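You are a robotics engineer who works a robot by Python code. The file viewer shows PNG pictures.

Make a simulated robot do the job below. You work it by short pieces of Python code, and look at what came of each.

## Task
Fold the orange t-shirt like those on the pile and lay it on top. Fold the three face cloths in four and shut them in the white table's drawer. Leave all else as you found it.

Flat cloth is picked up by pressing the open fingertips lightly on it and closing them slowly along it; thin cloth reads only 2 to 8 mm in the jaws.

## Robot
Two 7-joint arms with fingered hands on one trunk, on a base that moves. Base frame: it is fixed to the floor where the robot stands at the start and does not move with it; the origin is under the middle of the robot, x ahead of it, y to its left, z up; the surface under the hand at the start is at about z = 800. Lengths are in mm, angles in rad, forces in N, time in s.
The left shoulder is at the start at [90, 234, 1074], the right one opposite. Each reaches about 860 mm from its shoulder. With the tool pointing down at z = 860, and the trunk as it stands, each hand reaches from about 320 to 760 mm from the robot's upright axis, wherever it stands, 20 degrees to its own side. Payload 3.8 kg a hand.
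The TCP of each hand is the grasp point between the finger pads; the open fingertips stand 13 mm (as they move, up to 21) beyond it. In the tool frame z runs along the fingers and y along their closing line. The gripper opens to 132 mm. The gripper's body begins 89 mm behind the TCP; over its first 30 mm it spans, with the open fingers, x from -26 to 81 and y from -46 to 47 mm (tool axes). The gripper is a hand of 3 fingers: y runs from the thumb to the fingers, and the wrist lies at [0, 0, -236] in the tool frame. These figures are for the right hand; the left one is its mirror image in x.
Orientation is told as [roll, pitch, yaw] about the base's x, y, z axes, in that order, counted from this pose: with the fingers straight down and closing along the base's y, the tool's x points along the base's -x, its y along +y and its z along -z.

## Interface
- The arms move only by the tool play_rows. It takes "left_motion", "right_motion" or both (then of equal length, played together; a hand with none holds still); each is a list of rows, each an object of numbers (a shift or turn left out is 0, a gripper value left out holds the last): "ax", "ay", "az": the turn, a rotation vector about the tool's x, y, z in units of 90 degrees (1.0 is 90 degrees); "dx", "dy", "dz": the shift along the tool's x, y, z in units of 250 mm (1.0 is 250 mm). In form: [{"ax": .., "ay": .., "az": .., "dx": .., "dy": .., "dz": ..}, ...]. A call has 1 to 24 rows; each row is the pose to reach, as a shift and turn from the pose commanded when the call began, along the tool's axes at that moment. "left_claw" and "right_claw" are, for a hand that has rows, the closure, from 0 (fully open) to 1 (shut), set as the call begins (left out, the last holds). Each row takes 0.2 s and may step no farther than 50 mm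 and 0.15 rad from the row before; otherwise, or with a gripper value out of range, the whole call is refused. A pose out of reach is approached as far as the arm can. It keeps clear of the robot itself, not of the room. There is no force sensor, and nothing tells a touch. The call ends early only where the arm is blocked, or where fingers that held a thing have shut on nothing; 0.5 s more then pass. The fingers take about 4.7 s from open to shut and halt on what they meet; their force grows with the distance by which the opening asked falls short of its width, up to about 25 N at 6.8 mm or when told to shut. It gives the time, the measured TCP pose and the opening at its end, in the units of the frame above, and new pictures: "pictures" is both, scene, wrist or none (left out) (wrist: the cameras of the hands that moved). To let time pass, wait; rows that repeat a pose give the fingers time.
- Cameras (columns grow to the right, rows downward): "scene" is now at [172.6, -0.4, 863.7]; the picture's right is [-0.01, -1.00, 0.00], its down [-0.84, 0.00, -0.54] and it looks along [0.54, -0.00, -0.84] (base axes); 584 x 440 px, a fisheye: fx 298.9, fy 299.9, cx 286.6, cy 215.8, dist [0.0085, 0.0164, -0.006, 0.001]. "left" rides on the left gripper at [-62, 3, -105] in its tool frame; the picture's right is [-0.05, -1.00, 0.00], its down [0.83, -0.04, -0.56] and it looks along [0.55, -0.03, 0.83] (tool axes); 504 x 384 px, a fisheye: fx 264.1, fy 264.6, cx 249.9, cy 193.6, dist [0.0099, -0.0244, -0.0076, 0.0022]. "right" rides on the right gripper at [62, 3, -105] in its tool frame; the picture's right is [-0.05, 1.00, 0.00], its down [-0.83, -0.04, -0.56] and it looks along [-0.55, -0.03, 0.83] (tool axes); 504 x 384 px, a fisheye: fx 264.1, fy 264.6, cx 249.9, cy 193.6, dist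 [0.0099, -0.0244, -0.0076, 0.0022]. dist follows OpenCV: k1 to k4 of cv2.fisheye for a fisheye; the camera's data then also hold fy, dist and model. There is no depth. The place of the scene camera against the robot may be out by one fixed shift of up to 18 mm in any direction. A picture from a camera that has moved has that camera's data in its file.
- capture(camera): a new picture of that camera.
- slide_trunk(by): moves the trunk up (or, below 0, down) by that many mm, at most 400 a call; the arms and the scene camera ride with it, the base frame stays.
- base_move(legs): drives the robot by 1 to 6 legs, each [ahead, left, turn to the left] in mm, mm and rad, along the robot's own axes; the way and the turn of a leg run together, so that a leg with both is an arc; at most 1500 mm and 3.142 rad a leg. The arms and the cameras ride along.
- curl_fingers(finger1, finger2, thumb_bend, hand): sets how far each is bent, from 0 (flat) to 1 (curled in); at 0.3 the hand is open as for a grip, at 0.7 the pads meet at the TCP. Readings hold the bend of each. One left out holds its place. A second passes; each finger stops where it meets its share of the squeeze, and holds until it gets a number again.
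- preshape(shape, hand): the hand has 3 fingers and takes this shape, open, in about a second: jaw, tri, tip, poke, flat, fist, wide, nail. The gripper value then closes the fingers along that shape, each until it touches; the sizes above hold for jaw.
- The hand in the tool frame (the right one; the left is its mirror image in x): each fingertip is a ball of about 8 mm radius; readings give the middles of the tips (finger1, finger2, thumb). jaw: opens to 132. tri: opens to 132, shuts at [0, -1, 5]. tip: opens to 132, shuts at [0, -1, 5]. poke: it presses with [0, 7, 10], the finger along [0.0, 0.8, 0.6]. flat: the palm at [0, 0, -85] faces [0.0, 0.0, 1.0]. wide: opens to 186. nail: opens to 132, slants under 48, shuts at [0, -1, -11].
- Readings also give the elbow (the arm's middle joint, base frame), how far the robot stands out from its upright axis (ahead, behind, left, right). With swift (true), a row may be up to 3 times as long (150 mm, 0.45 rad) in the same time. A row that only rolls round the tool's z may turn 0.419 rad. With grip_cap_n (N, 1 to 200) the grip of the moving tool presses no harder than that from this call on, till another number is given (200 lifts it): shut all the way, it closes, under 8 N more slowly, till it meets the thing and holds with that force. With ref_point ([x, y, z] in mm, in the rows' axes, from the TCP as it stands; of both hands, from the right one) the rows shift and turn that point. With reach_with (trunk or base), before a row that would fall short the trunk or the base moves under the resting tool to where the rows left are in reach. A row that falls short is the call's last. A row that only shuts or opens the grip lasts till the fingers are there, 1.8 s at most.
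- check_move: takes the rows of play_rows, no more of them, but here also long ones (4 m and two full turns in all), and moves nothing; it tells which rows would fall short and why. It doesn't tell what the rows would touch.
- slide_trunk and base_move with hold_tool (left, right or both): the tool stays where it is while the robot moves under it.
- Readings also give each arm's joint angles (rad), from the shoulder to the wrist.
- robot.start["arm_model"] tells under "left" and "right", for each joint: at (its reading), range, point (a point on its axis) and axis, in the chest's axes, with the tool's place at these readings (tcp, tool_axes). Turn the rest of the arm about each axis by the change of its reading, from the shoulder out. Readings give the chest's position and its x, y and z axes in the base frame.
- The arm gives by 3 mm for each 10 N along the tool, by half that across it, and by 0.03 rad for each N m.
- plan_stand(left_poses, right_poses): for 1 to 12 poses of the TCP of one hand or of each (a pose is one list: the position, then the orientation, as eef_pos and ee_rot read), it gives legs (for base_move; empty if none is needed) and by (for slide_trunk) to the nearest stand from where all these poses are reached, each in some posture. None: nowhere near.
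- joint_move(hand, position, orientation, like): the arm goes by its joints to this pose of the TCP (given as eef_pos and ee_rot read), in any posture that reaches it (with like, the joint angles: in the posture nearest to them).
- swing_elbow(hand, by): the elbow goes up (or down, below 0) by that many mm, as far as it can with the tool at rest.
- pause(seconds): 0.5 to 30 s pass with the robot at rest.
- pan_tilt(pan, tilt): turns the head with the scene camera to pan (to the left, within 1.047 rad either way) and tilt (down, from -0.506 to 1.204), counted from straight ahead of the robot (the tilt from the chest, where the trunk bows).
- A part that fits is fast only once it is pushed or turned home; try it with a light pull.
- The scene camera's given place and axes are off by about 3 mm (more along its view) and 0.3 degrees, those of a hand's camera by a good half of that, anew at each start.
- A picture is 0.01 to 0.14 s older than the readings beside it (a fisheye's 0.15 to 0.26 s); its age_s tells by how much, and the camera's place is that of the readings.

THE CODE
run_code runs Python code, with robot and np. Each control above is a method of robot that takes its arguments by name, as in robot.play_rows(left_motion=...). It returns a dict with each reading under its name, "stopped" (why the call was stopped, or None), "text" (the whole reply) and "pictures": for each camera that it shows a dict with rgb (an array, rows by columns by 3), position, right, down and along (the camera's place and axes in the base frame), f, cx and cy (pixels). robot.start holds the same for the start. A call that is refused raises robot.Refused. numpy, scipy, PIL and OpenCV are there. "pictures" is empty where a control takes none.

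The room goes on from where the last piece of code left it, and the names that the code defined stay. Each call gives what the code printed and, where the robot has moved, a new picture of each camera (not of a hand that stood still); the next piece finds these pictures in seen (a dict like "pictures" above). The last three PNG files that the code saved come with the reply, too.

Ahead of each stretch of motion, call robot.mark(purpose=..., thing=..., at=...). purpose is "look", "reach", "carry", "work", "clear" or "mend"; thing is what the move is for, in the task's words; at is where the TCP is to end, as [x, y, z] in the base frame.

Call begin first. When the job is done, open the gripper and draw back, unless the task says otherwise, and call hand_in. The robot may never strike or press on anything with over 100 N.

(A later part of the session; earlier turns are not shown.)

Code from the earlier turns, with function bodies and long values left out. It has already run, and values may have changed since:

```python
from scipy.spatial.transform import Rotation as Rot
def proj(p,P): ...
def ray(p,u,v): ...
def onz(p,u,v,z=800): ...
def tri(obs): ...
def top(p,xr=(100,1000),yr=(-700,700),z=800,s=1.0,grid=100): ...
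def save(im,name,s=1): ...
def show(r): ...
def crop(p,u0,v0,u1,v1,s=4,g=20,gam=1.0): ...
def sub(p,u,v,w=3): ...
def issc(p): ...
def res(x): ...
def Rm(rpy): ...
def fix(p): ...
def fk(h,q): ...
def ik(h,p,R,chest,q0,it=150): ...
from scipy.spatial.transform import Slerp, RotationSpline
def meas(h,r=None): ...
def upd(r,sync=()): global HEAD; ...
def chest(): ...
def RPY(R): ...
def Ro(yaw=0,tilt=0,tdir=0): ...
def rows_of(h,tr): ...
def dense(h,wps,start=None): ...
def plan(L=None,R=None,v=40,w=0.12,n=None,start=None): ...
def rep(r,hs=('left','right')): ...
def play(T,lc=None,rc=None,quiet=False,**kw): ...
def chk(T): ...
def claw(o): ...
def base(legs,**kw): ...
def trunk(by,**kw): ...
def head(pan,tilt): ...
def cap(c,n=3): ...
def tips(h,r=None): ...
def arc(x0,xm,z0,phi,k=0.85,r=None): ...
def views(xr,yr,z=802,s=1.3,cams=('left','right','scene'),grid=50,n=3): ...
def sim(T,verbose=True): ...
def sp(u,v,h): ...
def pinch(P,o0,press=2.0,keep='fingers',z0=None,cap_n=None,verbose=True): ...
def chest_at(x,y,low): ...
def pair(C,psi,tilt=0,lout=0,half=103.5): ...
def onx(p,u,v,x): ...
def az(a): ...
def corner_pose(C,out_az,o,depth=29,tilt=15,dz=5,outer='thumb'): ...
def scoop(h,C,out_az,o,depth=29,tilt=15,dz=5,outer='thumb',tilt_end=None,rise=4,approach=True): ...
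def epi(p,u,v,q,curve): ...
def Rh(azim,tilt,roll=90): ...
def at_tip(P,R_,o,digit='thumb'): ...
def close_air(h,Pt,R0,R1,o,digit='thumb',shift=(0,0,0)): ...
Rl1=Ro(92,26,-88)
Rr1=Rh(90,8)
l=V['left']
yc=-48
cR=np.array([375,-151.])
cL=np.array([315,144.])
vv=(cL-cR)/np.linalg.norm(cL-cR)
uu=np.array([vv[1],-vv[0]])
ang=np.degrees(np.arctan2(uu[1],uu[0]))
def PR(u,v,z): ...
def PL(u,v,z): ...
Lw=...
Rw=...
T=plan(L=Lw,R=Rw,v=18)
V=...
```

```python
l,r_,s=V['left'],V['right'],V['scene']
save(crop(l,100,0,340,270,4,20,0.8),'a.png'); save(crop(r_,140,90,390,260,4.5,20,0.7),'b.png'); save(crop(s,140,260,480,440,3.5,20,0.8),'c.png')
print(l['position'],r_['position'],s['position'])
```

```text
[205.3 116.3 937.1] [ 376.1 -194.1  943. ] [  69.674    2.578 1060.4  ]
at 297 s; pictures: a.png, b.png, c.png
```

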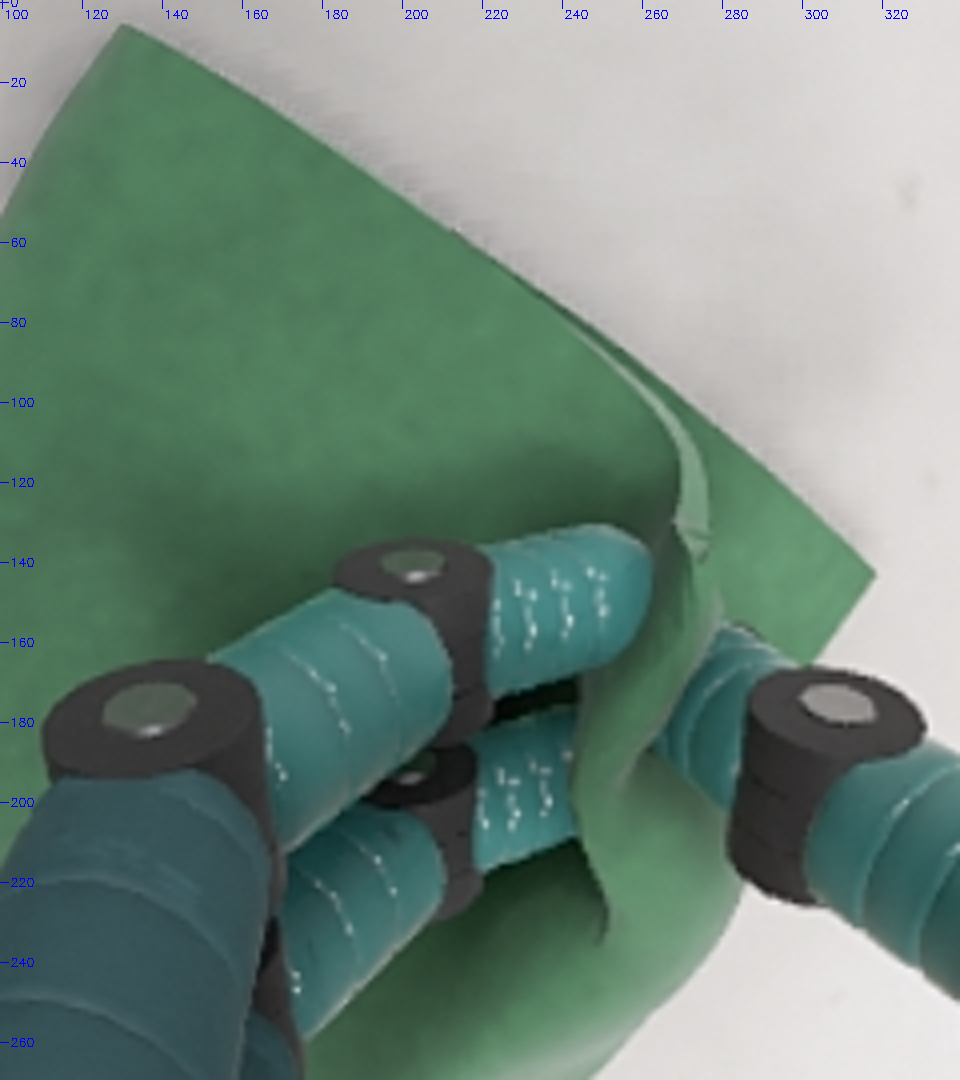

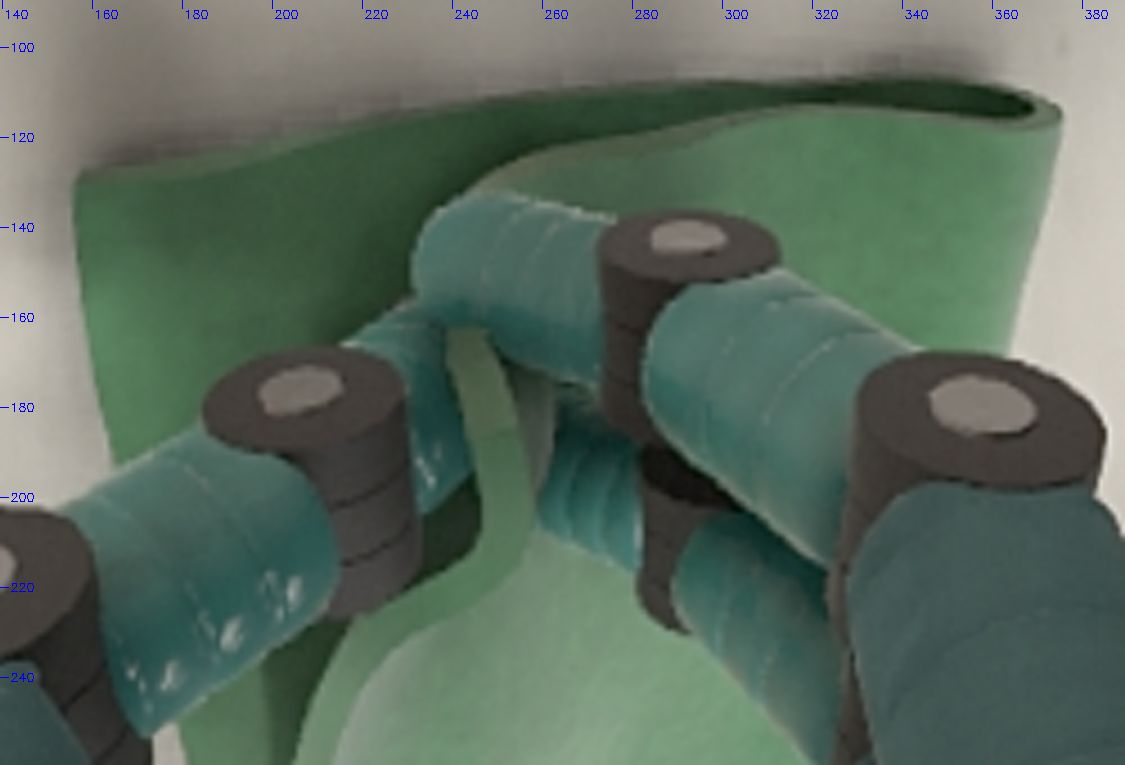

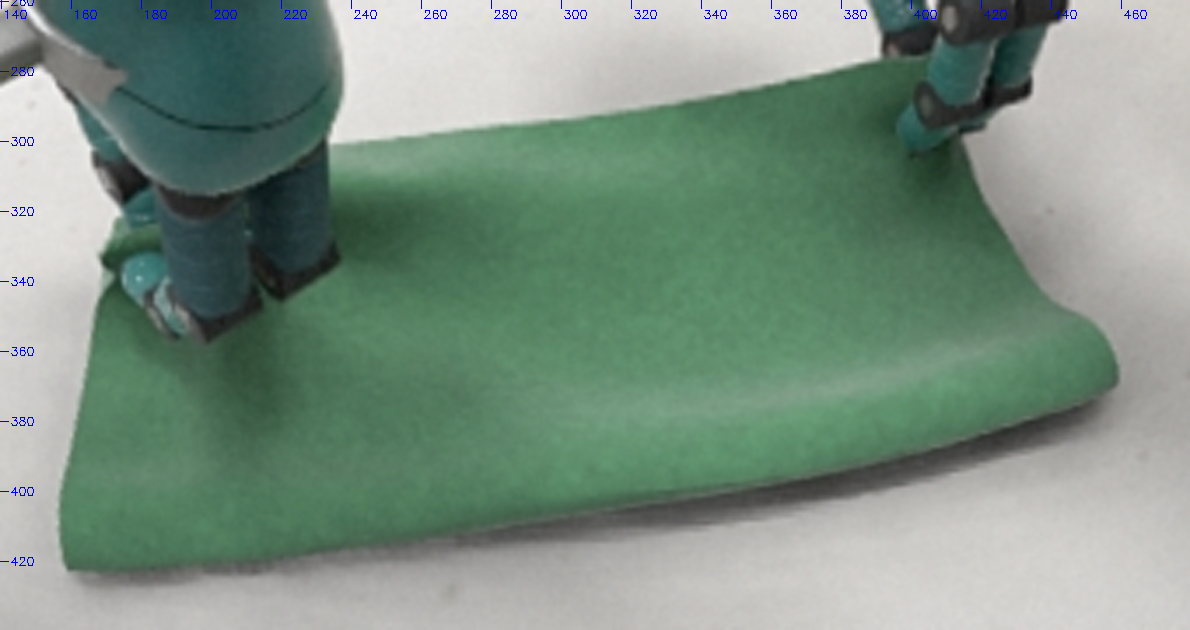

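```python
print(tri([(r_,374,114),(s,459,367)]), tri([(l,131,6),(s,158,420)]))
print(onz(l,318,143,804), onz(r_,157,130,804), onz(r_,157,130,812))
print(tri([(r_,249,185),(s,408,277)]))
print(tri([(r_,310,116),(s,438,345)]))
print(onz(l,131,6,812),onz(s,158,420,812),onz(s,159,422,805))
print(tips('left'),tips('right'))
```

```text
(array([ 224.829, -172.443,  815.89 ]), [0.2214991646430401, 0.221499164643001]) (array([180.976, 118.343, 803.315]), [0.49902317006578023, 0.4990231700656931])
[313.995 140.137 804.   ] [ 367.49  -152.675  804.   ] [ 367.985 -155.059  812.   ]
(array([ 333.48 , -140.945,  853.073]), [1.8747173243720847, 1.8747173243720565])
(array([ 269.416, -165.396,  802.874]), [3.296202416113056, 3.296202416113072])
[182.835 117.834 812.   ] [176.96  114.846 812.   ] [178.13  116.502 805.   ]
[[263.585 106.749 834.384]
 [280.816  89.461 833.126]
 [281.959 107.489 838.732]] [[ 327.33  -154.007  839.78 ]
 [ 316.817 -130.622  840.609]
 [ 330.456 -140.627  838.393]]
at 297 s; pictures: none, as the robot has not moved
```

```python
RlE=Lw[-1][1]; RrE=Rw[-1][1]
pl=PL(-58,-37,833); pr=PR(-40,17,834)
play(plan(L=[(pl,RlE)],R=[(pr,RrE)],v=8),quiet=True)
robot.mark(purpose='clear',thing='green face cloth',at=list(pl+[20,30,130]))
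yl=RlE[:,1]*[1,1,0]; yr=RrE[:,1]*[1,1,0]
Rr2=Ro(90+ang,8,180+ang)
sl=Slerp([0,1],Rot.from_matrix([RrE,Rr2]))
n=8
T={'left':[(pl-yl*14*i/n+[0,0,6*i/n],RlE) for i in range(1,n+1)],'right':[(pr-yr*18*i/n+[0,0,6*i/n],sl(i/n).as_matrix()) for i in range(1,n+1)]}
st={h:T[h][-1] for h in T}
T2=plan(L=[(st['left'][0]+[8,8,45],RlE),((330,190,990),Ro(110,15,20))],R=[(st['right'][0]+[16,0,42],Rr2),((350,-215,990),Ro(90,0,0))],v=32,start=st)
T={h:T[h]+T2[h] for h in T}
if sim(T):
    play(T,lc=claw(46),rc=claw(46))
    V=views((130,450),(-230,230),808,2.2)
```

```text
left err 0.1 margins [0.98 1.02 0.64 0.51 1.02 0.8  0.45] q4 1.91 2.01 elbow z 1236
right err 0.3 margins [1.51 0.96 1.29 0.87 1.26 0.33 0.46] q4 1.1 1.64 elbow z 1116
t=302.6 stopped=None
 left: [330.5 191.3 989.2] err [ 0.5  1.3 -0.8] roterr [-0.1 -0.1 -0.2] open 45.9 q [ 1.98  1.11 -1.85  1.97 -1.57  1.15  1.58] elbow [125.0, 407.1, 1327.1]
 right: [ 349.7 -213.6  990.1] err [-0.3  1.4  0.1] roterr [-0.3 -0.   0.2] open 47.0 q [ 1.46  1.02 -1.13  1.64  1.6  -1.64 -2.22] elbow [148.0, -433.1, 1207.1]
at 303 s; pictures: scene, right, left, a.png, b.png, c.png
```

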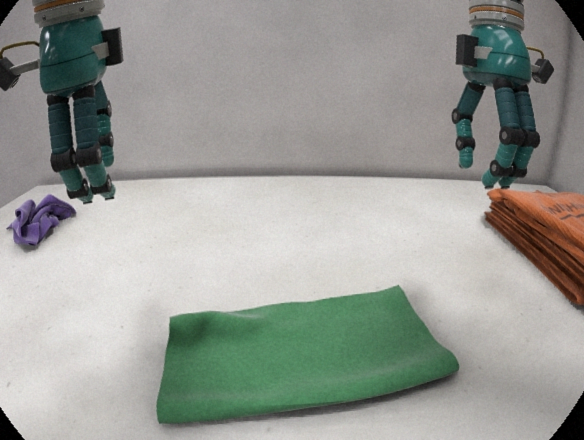

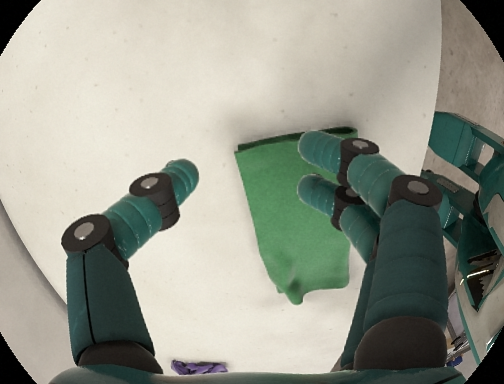

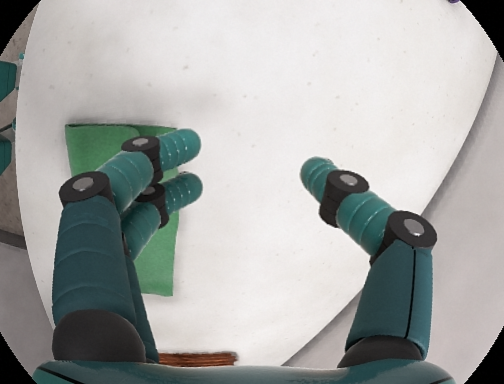

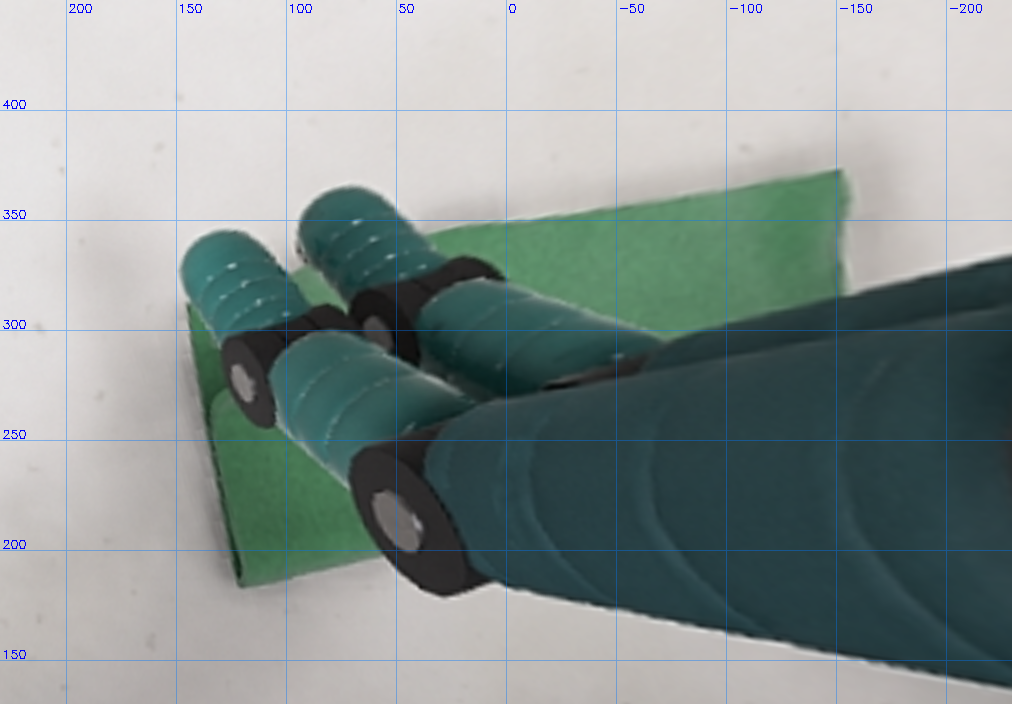

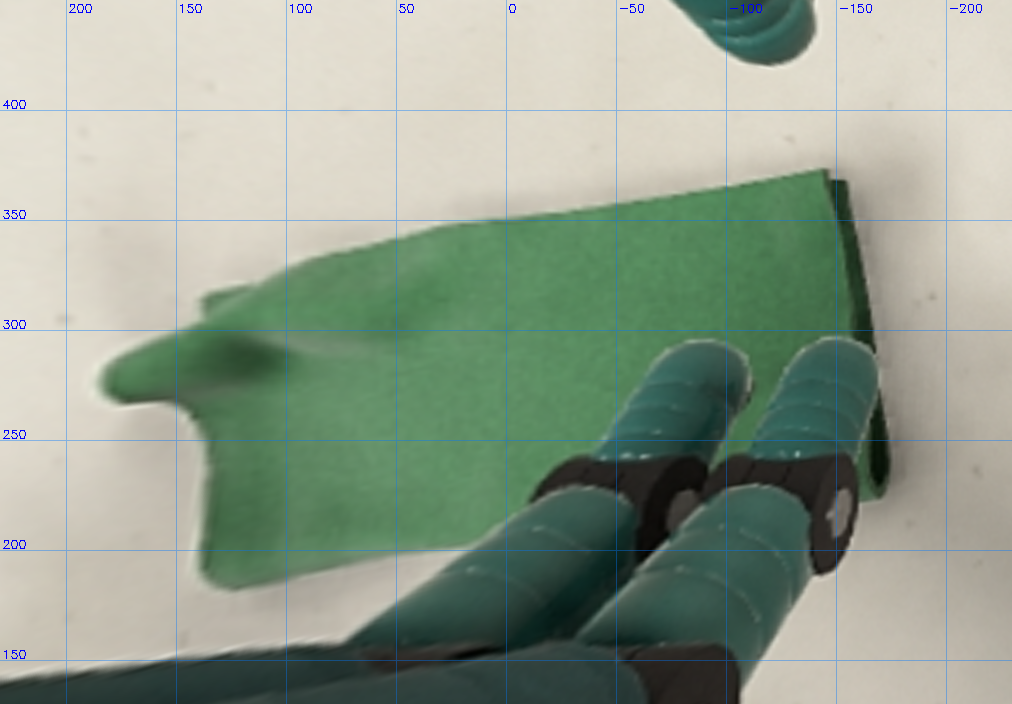

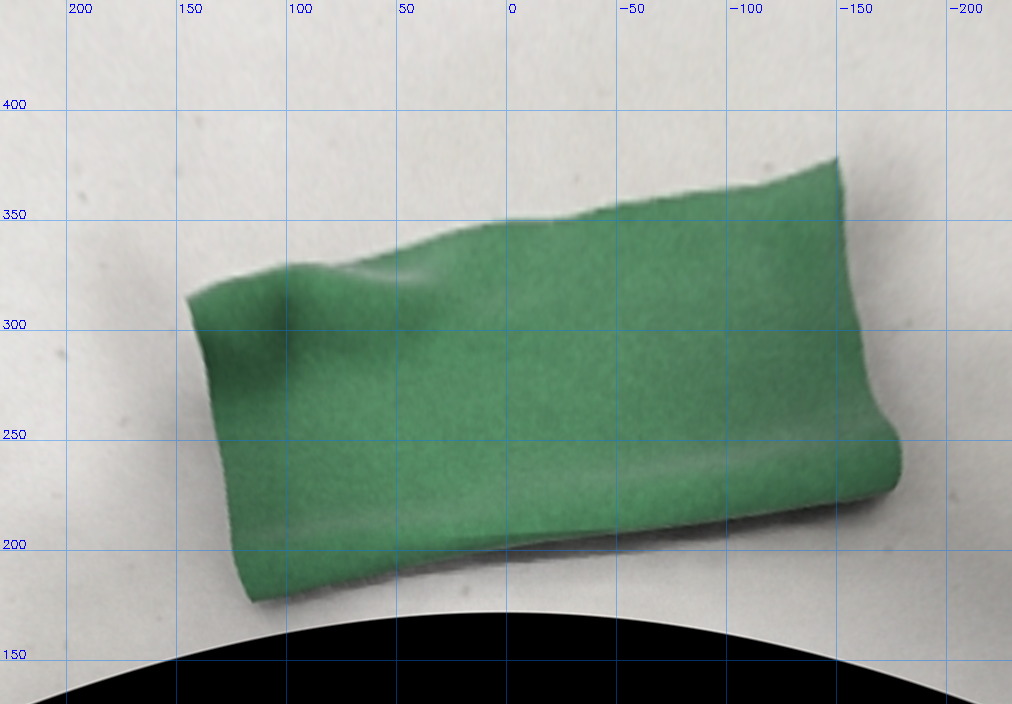

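```python
l,r_,s=cap('left',6),cap('right',6),cap('scene',6)
save(crop(l,55,110,205,200,7,10,0.7),'a.png'); save(crop(r_,250,240,360,320,8,10,0.7),'b.png'); save(crop(s,150,290,290,370,7,10,0.7),'c.png')
print(l['position'],r_['position'],s['position'])
```

```text
[ 281.3  239.1 1089.7] [ 347.8 -274.6 1095.9] [  69.874    2.678 1061.3  ]
at 303 s; pictures: a.png, b.png, c.png
```

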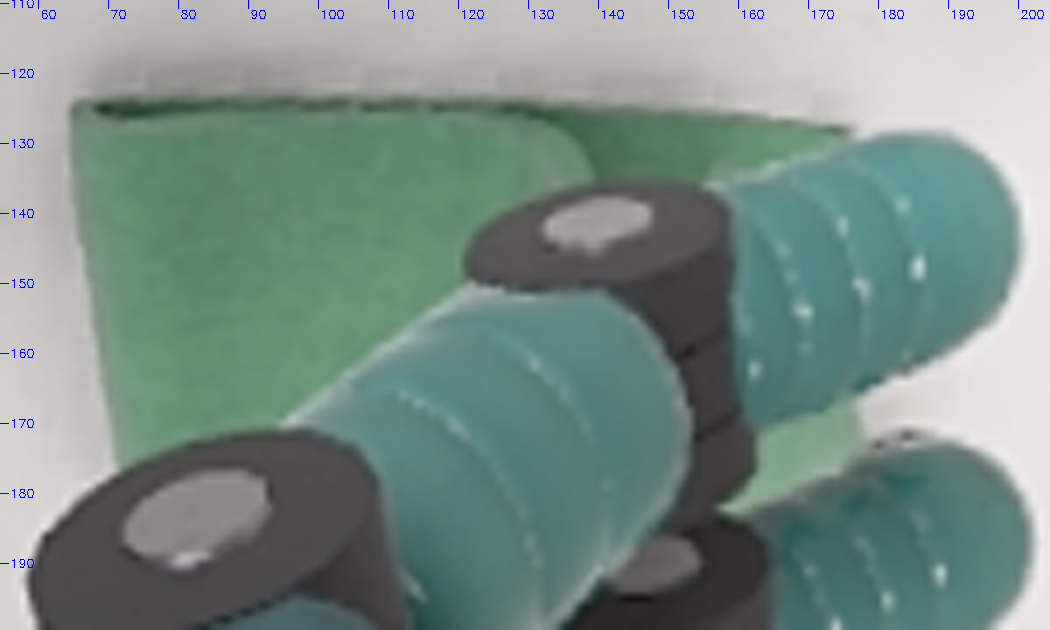

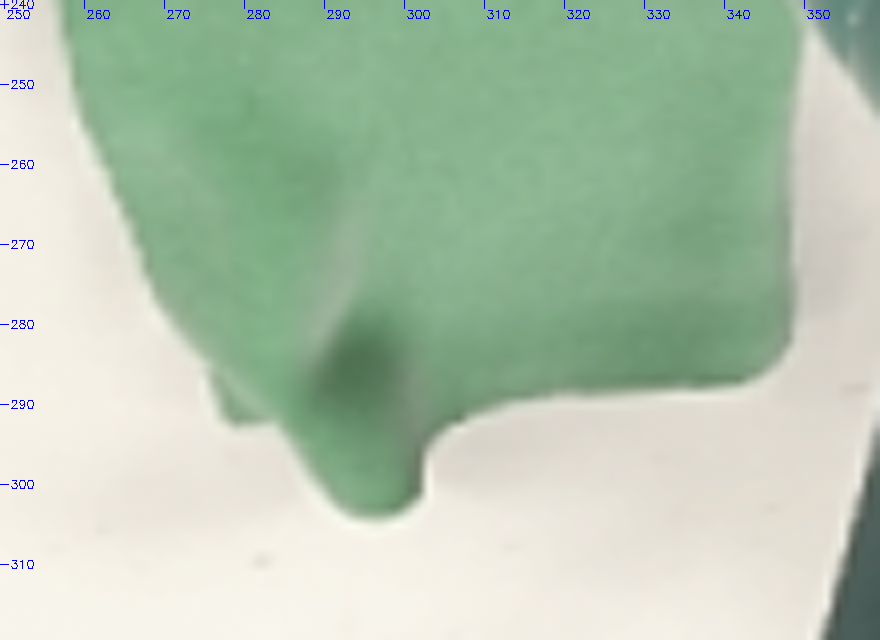

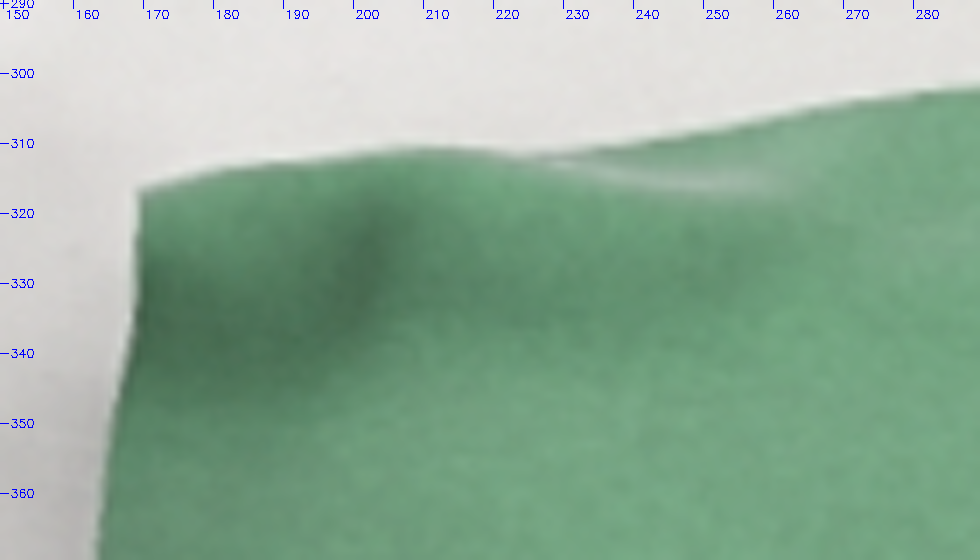

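```python
s_old=s
robot.mark(purpose='reach',thing='purple face cloth',at=[330,620,990])
r=base([[0,430,0]])
V={c:cap(c,5) for c in ('scene','left','right')}
save(V['scene']['rgb'],'a.png',2); save(V['left']['rgb'],'b.png',2)
save(top(V['left'],(330,700),(440,900),810,2.2,50),'c.png')
```

```text
stopped:None | time:306.7 | left_eef_pos:[328.5, 623.3, 989.3] | left_ee_rot:[-0.264, 0.003, 1.92] | left_opening:45.9 | right_eef_pos:[348.5, 218.7, 990.5] | right_ee_rot:[0.0, 0.007, 1.578] | right_opening:47.0 | robot x, y, heading:[-139.7, 421.8, 0.008] | chest position:[-159.1, 424.4, 1183.6] | trunk travel left (down, up):[-482.0, 0.0]
at 307 s; pictures: scene, right, left, a.png, b.png, c.png
```

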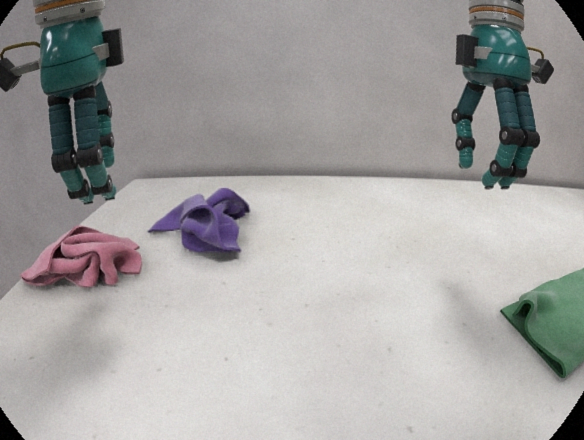

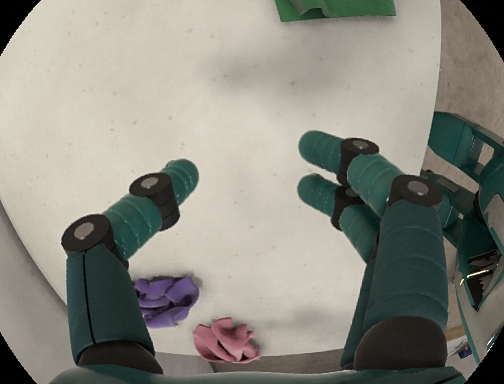

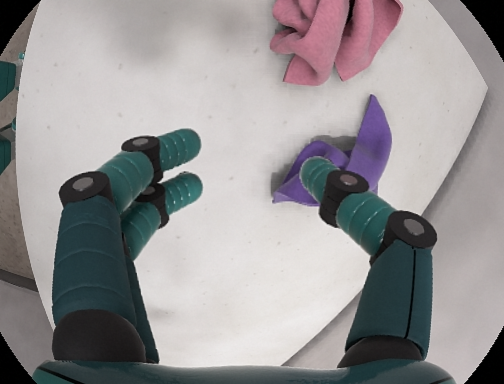

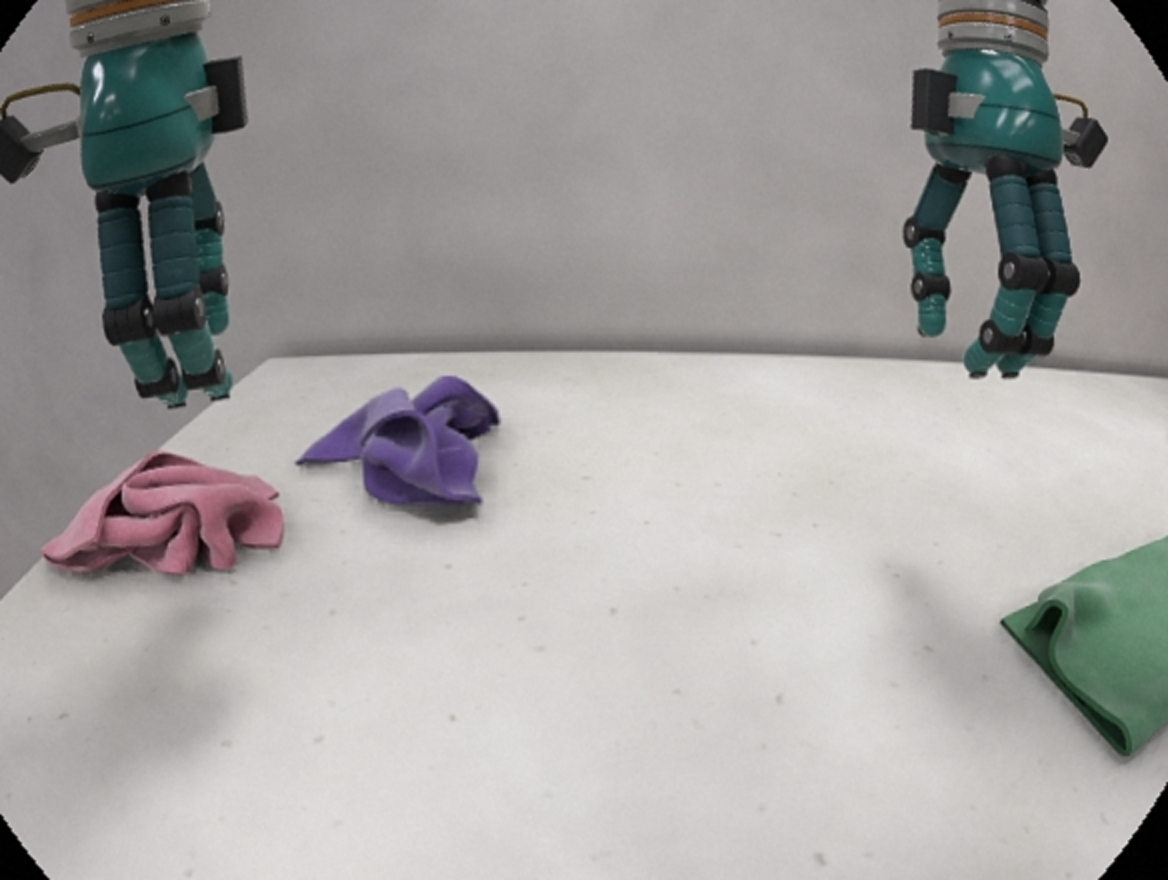

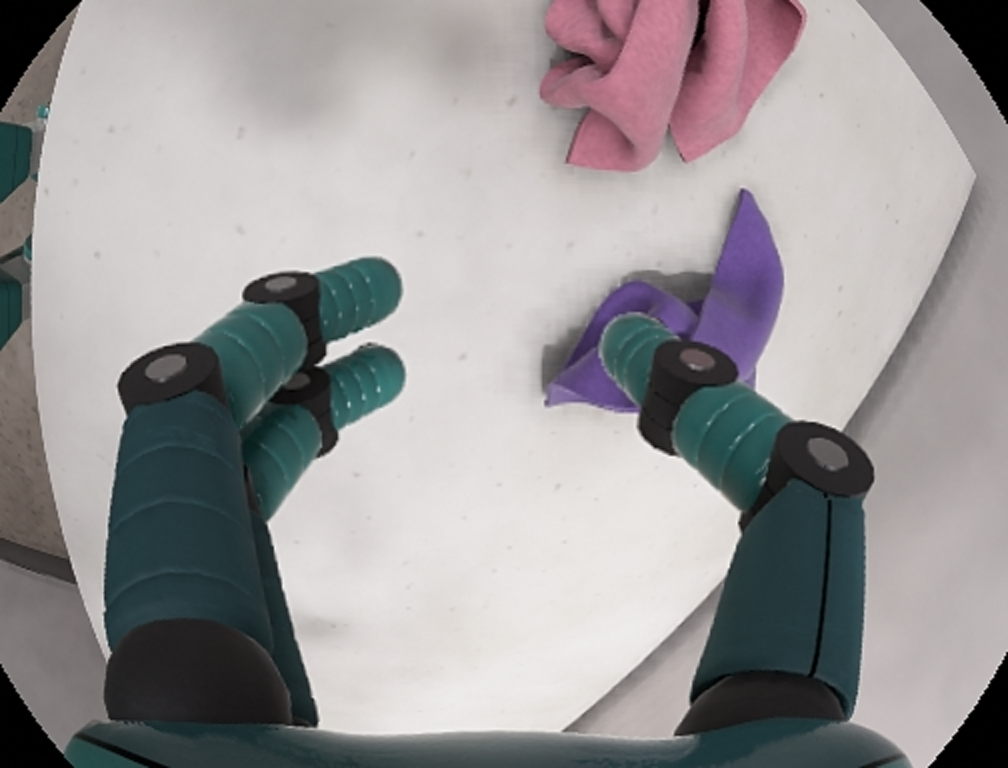

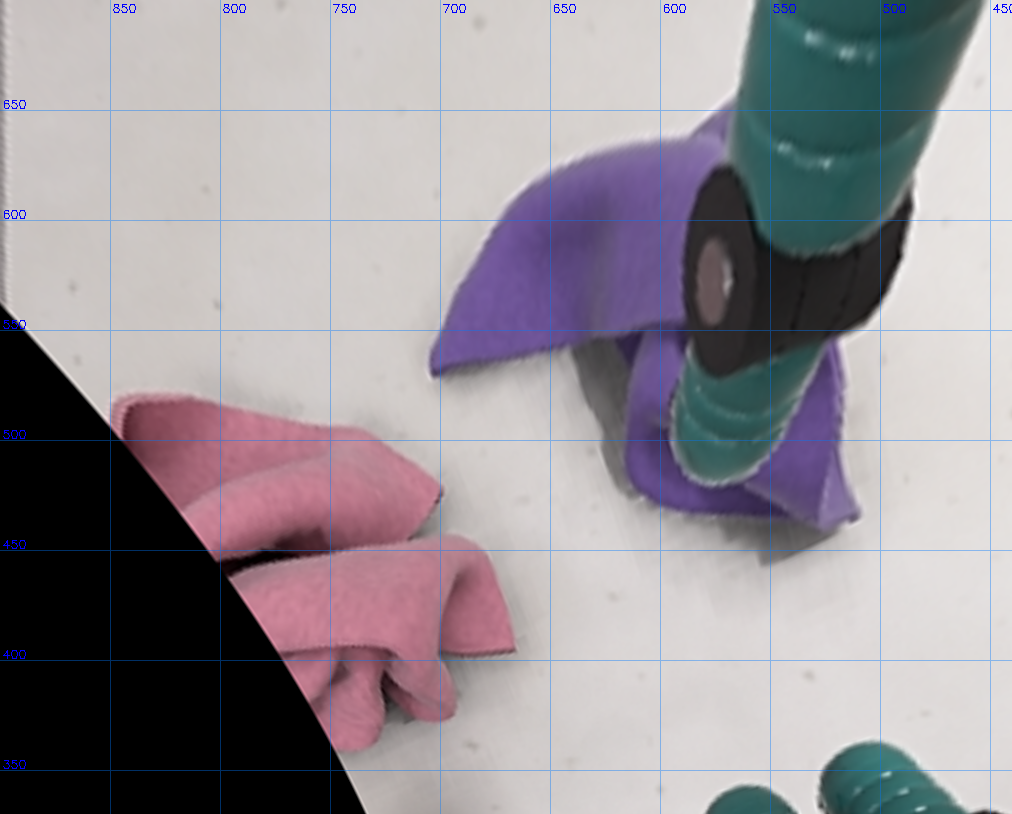

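```python
l,r_,s=V['left'],V['right'],V['scene']
save(crop(s,140,178,260,270,9,10,0.7),'a.png'); save(crop(r_,120,265,215,340,10,10,0.7),'b.png'); save(crop(l,260,85,405,220,7,10,0.7),'c.png')
print(l['position'],r_['position'],s['position'])
```

```text
[ 278.9  671.2 1089.5] [ 347.   157.9 1096.1] [  68.131  434.141 1061.3  ]
at 307 s; pictures: a.png, b.png, c.png
```

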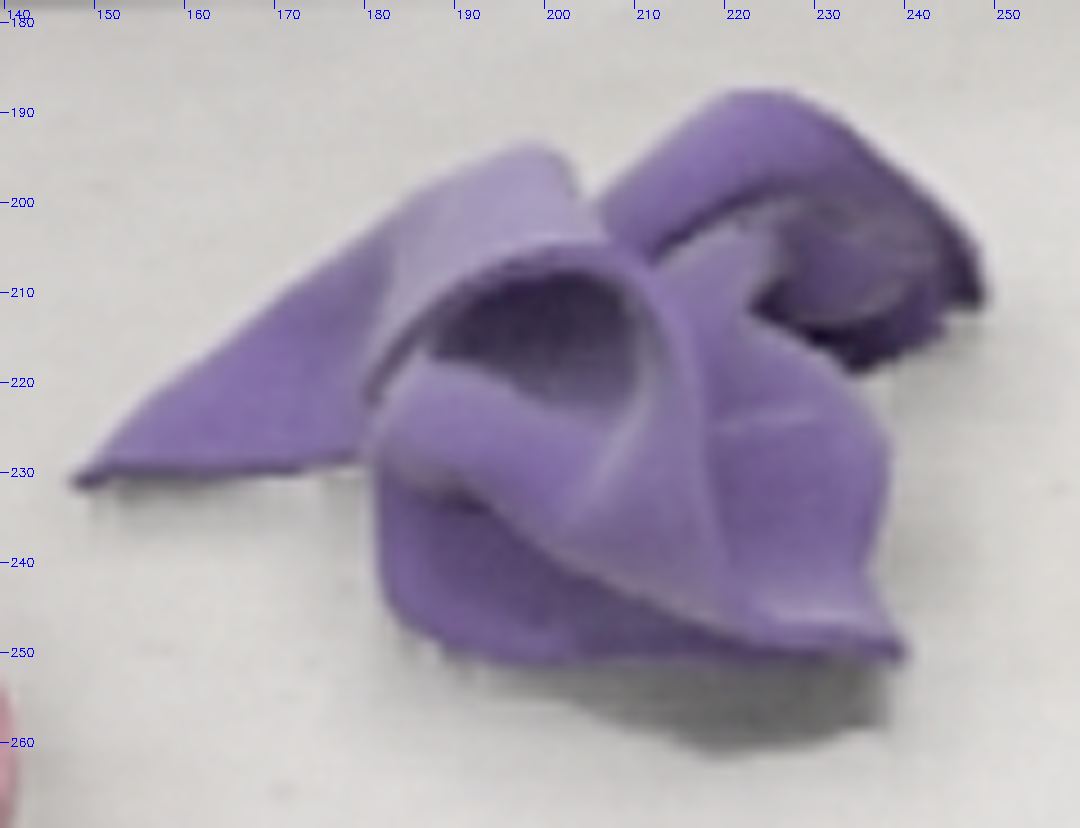

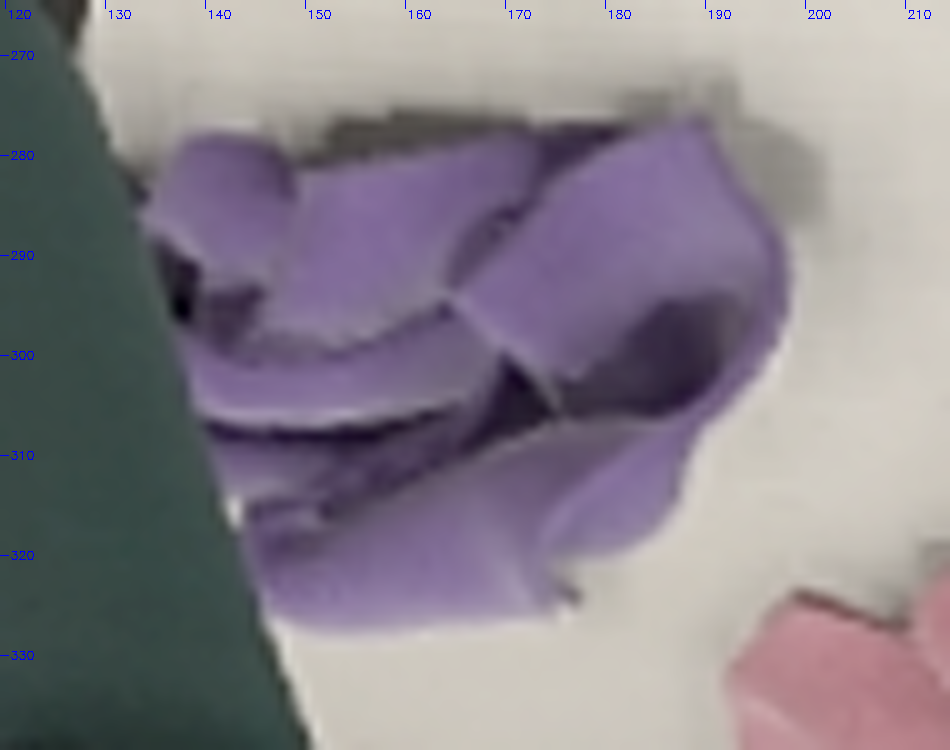

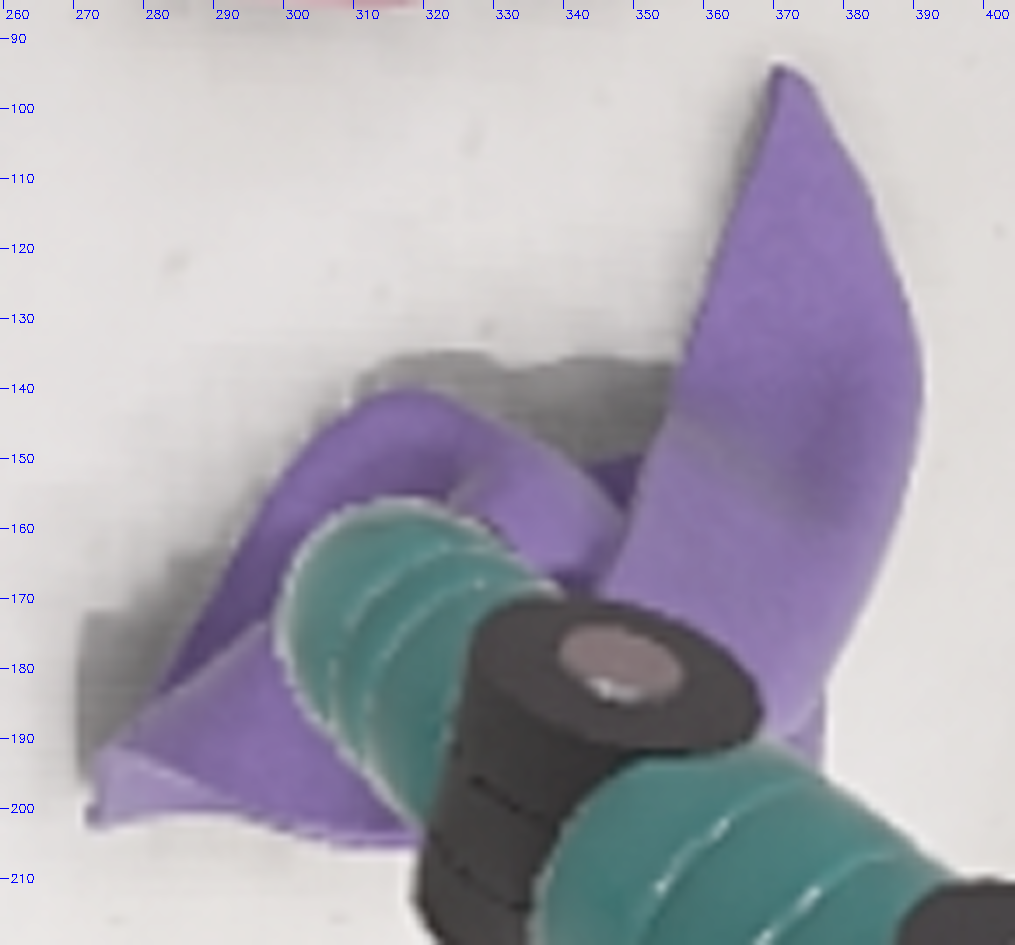

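```python
print('corner',tri([(s,239.5,250.5),(l,272.5,202),(r_,189,276.5)]))
print('kink',tri([(s,222,248),(l,274,192),(r_,197.5,288)]))
print('right edge far',tri([(s,238,228),(l,312,205.5)]), tri([(s,238,228),(r_,176,283)]))
print('right edge near',tri([(s,236,242),(l,290,201)]))
print('ridge',tri([(s,217,222),(r_,177,302)]))
print('left edge',tri([(s,203,238),(l,297,174)]), tri([(s,203,238),(r_,188,308)]))
print('tip',tri([(s,148,231),(l,371,95),(r_,177,324)]))
print('low near',onz(s,200,251,802),onz(s,185,248,805))
```

```text
corner (array([466.784, 510.914, 809.944]), [1.704129681124756, 1.5875688901428036, 2.9444017438134273])
kink (array([454.441, 533.59 , 820.451]), [2.487163841570536, 2.3311455723436, 2.240423962469431])
right edge far (array([526.579, 521.856, 816.695]), [0.23660111891418595, 0.23660111891422622]) (array([491.224, 513.362, 830.881]), [4.504613051236187, 4.504613051235999])
right edge near (array([489.261, 519.478, 811.311]), [1.1696270964985467, 1.1696270964984596])
ridge (array([495.246, 549.868, 842.719]), [1.190288083428875, 1.1902880834286733])
left edge (array([465.753, 568.584, 830.185]), [0.31230866506622834, 0.3123086650663173]) (array([479.225, 574.931, 829.96 ]), [6.983756929882921, 6.98375692988299])
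tip (array([540.616, 705.15 , 801.729]), [1.8033824407441124, 1.8496464730836135, 3.0788300579901])
low near [472.    579.136 802.   ] [475.235 606.182 805.   ]
at 307 s; pictures: none, as the robot has not moved
```

```python
AZ=25
Rg=Ro(AZ-90,47,AZ); K=np.array([454.5,533.5,0])
pre=at_tip(K-48*az(AZ)+[0,0,828],Rg,56,'thumb'); print(pre)
robot.mark(purpose='reach',thing='purple face cloth',at=list(pre))
T=plan(R=[((360,340,960),Ro(20,20,20)),(pre+[-15,-20,40],Ro(AZ-80,44,AZ)),(pre,Rg)],
       L=[((335,690,1030),Ro(100,15,-40)),((340,720,1050),Ro(92,25,-80)),((340,725,1050),Ro(90,28,-85))],v=40)
print(len(T['left']))
ok=sim(T)
for t,z in ((47,809.5),(70,835)):
    R_=Ro(AZ-90,t,AZ); q,e,el=ik('right',at_tip(K+15*az(AZ)+[0,0,z],R_,20),R_,chest(),np.array([1.3,0.6,-1.2,1.4,1.2,-0.8,0.3]),200); print(t,round(e,1),q.round(2),el.round())
print(chk(T))
```

```text
[430.575 522.344 857.763]
29
left err 0.3 margins [0.99 1.1  0.72 0.54 1.3  0.78 1.44] q4 1.55 1.97 elbow z 1291
right err 0.3 margins [1.51 0.67 1.43 0.66 1.26 0.38 0.82] q4 1.45 1.85 elbow z 1007
47 0.3 [ 1.24  0.2  -1.24  1.09  0.45 -0.84  1.01] [ 171.  218. 1049.]
70 0.3 [ 0.91  0.17 -1.    1.28 -0.31 -0.71  1.18] [113. 193. 964.]
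every row is in reach
left fingertips at the last pose, as now bent (base frame): [[309.0, 733.0, 1039.0], [309.0, 711.0, 1051.0], [372.0, 723.0, 1049.0]]
right fingertips at the last pose, as now bent (base frame): [[448.0, 543.0, 877.0], [458.0, 521.0, 877.0], [413.0, 514.0, 832.0]]
{'stopped': None, 'text': 'every row is in reach\nleft fingertips at the last pose, as now bent (base frame): [[309.0, 733.0, 1039.0], [309.0, 711.0, 1051.0], [372.0, 723.0, 1049.0]]\nright fingertips at the last pose, as now bent (base frame): [[448.0, 543.0, 877.0], [458.0, 521.0, 877.0], [413.0, 514.0, 832.0]]', 'every row is in reach': '', 'left fingertips at the last pose, as now bent (base frame)': [[309.0, 733.0, 1039.0], [309.0, 711.0, 1051.0], [372.0, 723.0, 1049.0]], 'right fingertips at the last pose, as now bent (base frame)': [[448.0, 543.0, 877.0], [458.0, 521.0, 877.0], [413.0, 514.0, 832.0]], 'pictures': {}}
at 307 s; pictures: scene
```

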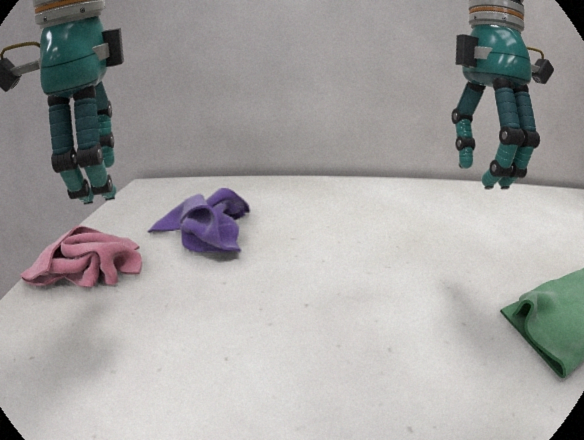

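```python
play(T,rc=claw(56))
print(tips('right'))
V={c:cap(c,5) for c in ('scene','right','left')}
save(crop(V['right'],130,30,390,260,4,20,0.8),'a.png'); save(crop(V['scene'],140,170,330,300,6,10,0.8),'b.png')
```

```text
t=314.1 stopped=None
 left: [ 339.6  725.2 1050.6] err [-0.4  0.2  0.6] roterr [ 0.1 -0.3 -0.1] open 45.9 q [ 1.73  1.47 -1.61  1.55 -0.83  1.23  0.29] elbow [44.9, 925.1, 1288.0]
 right: [430.  521.3 857.5] err [-0.575 -1.044 -0.263] roterr [ 0.1  0.1 -0.1] open 56.0 q [ 1.04  0.25 -0.99  1.45  0.3  -1.11  0.88] elbow [144.9, 179.3, 1002.1]
[[450.945 543.547 880.155]
 [459.943 522.368 879.588]
 [408.985 511.715 827.763]]
at 314 s; pictures: scene, right, left, a.png, b.png
```

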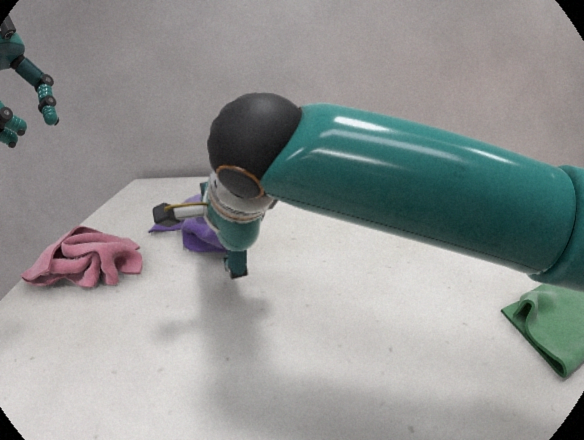

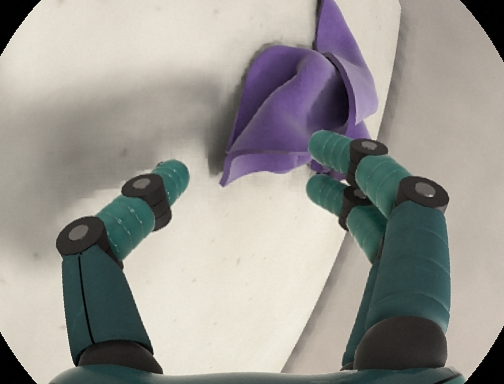

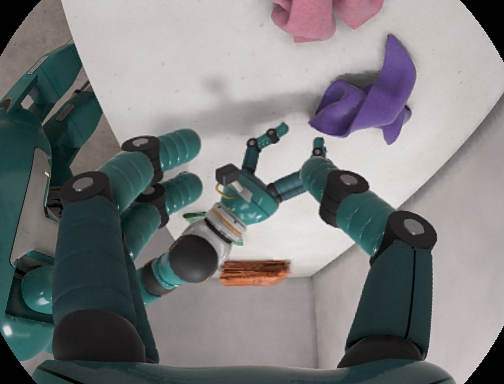

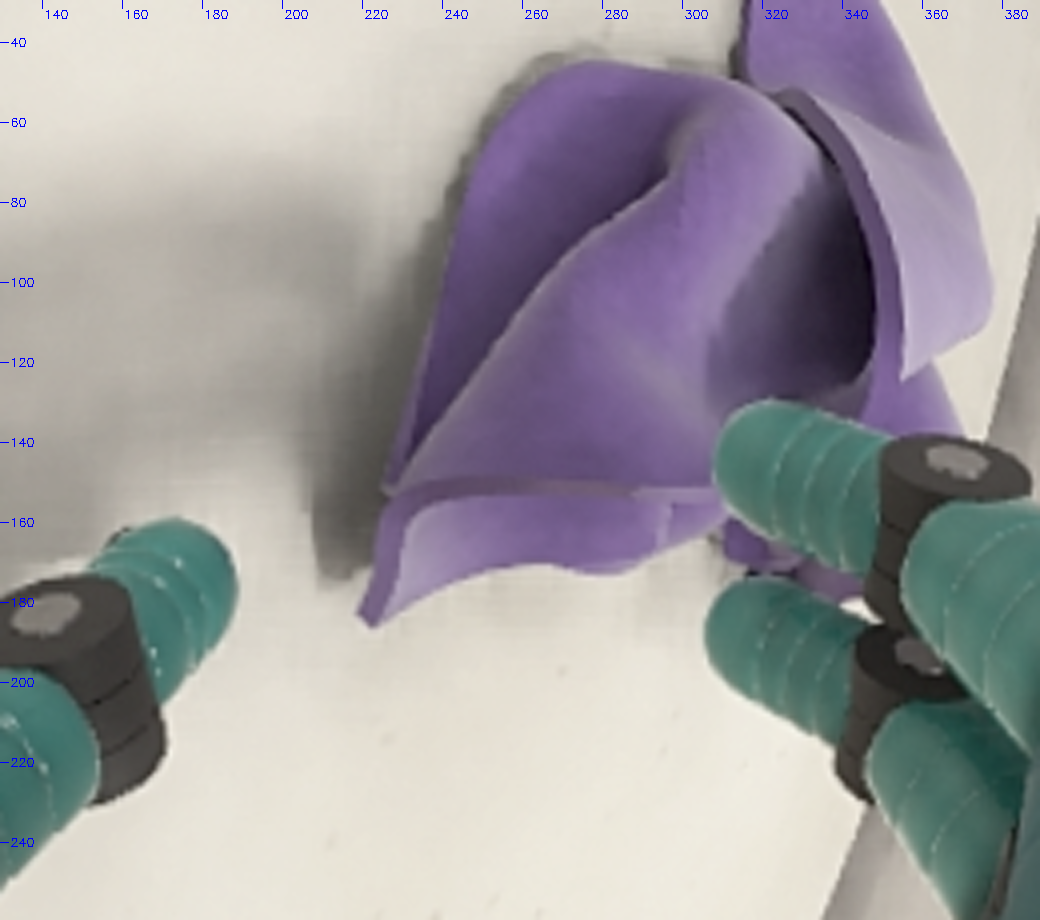

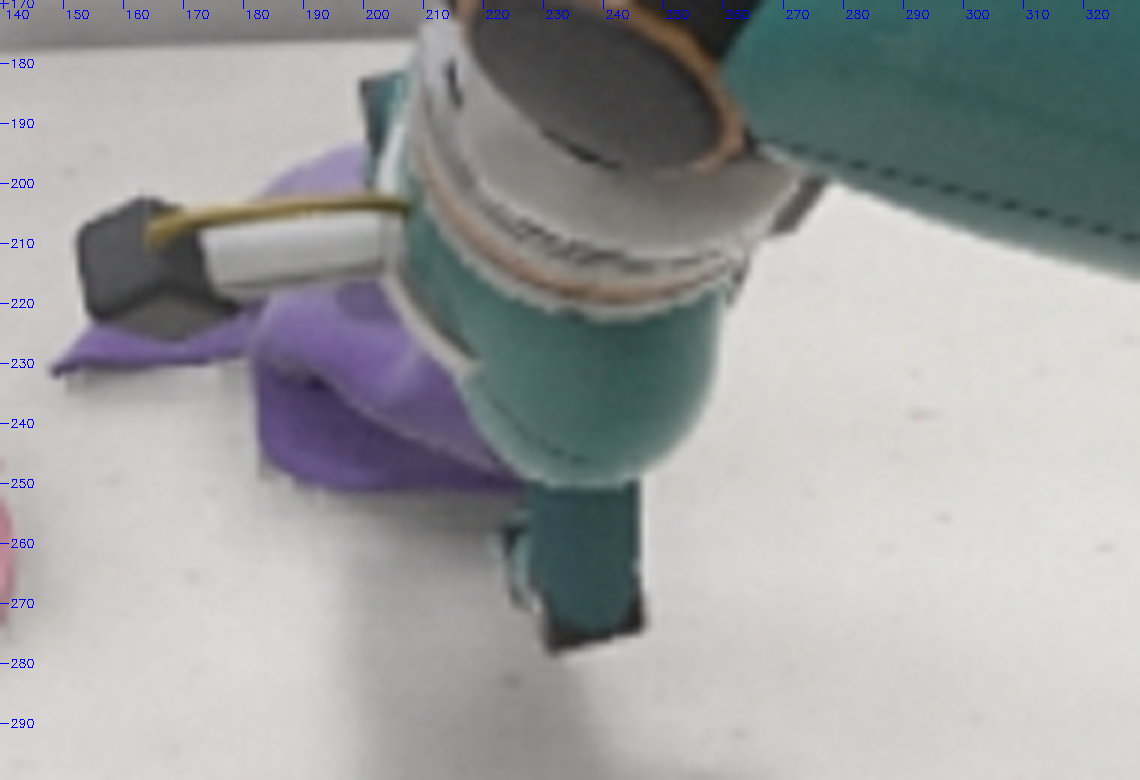

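```python
l2,r2=V['left'],V['right']
save(crop(l2,300,25,430,155,8,10,0.7),'a.png'); save(crop(r2,205,105,335,200,8,10,0.6),'b.png'); save(crop(r2,290,0,400,130,8,10,0.7),'c.png')
print('kink',tri([(s,222,248),(r2,228,153)]), 'foldend',tri([(s,239.5,250.5),(r2,221,184)]))
e1s=[(221,247),(219,238),(217,225),(215,215),(211,209),(205,206),(197,206),(188,211),(181,221)]
for uv in [(245,151),(265,151),(285,152),(304,152),(348,120),(347,90),(338,65),(327,53)]: print(uv,epi(r2,*uv,s,e1s))
print(l2['position'],r2['position'])
```

```text
kink (array([434.555, 529.324, 834.547]), [2.3630755970057074, 2.363075597005702]) foldend (array([448.91 , 506.829, 821.132]), [1.7416734914482572, 1.7416734914479906])
(245, 151) (array([431.3, 532.6, 851.1]), np.float64(0.1))
(265, 151) (array([437.9, 534.8, 857.5]), np.float64(0.1))
(285, 152) (array([443.8, 536.7, 864.8]), np.float64(0.1))
(304, 152) (array([449.2, 539. , 871.7]), np.float64(0.0))
(348, 120) (array([491.6, 563.7, 872.6]), np.float64(0.0))
(347, 90) (array([743.7, 641.8, 760.8]), np.float64(0.0))
(338, 65) (array([413.8, 571.6, 895.1]), np.float64(0.1))
(327, 53) (array([407.3, 573. , 893.8]), np.float64(0.1))
[ 332.9  828.6 1114.5] [337.7 545.8 932.2]
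at 314 s; pictures: a.png, b.png, c.png
```

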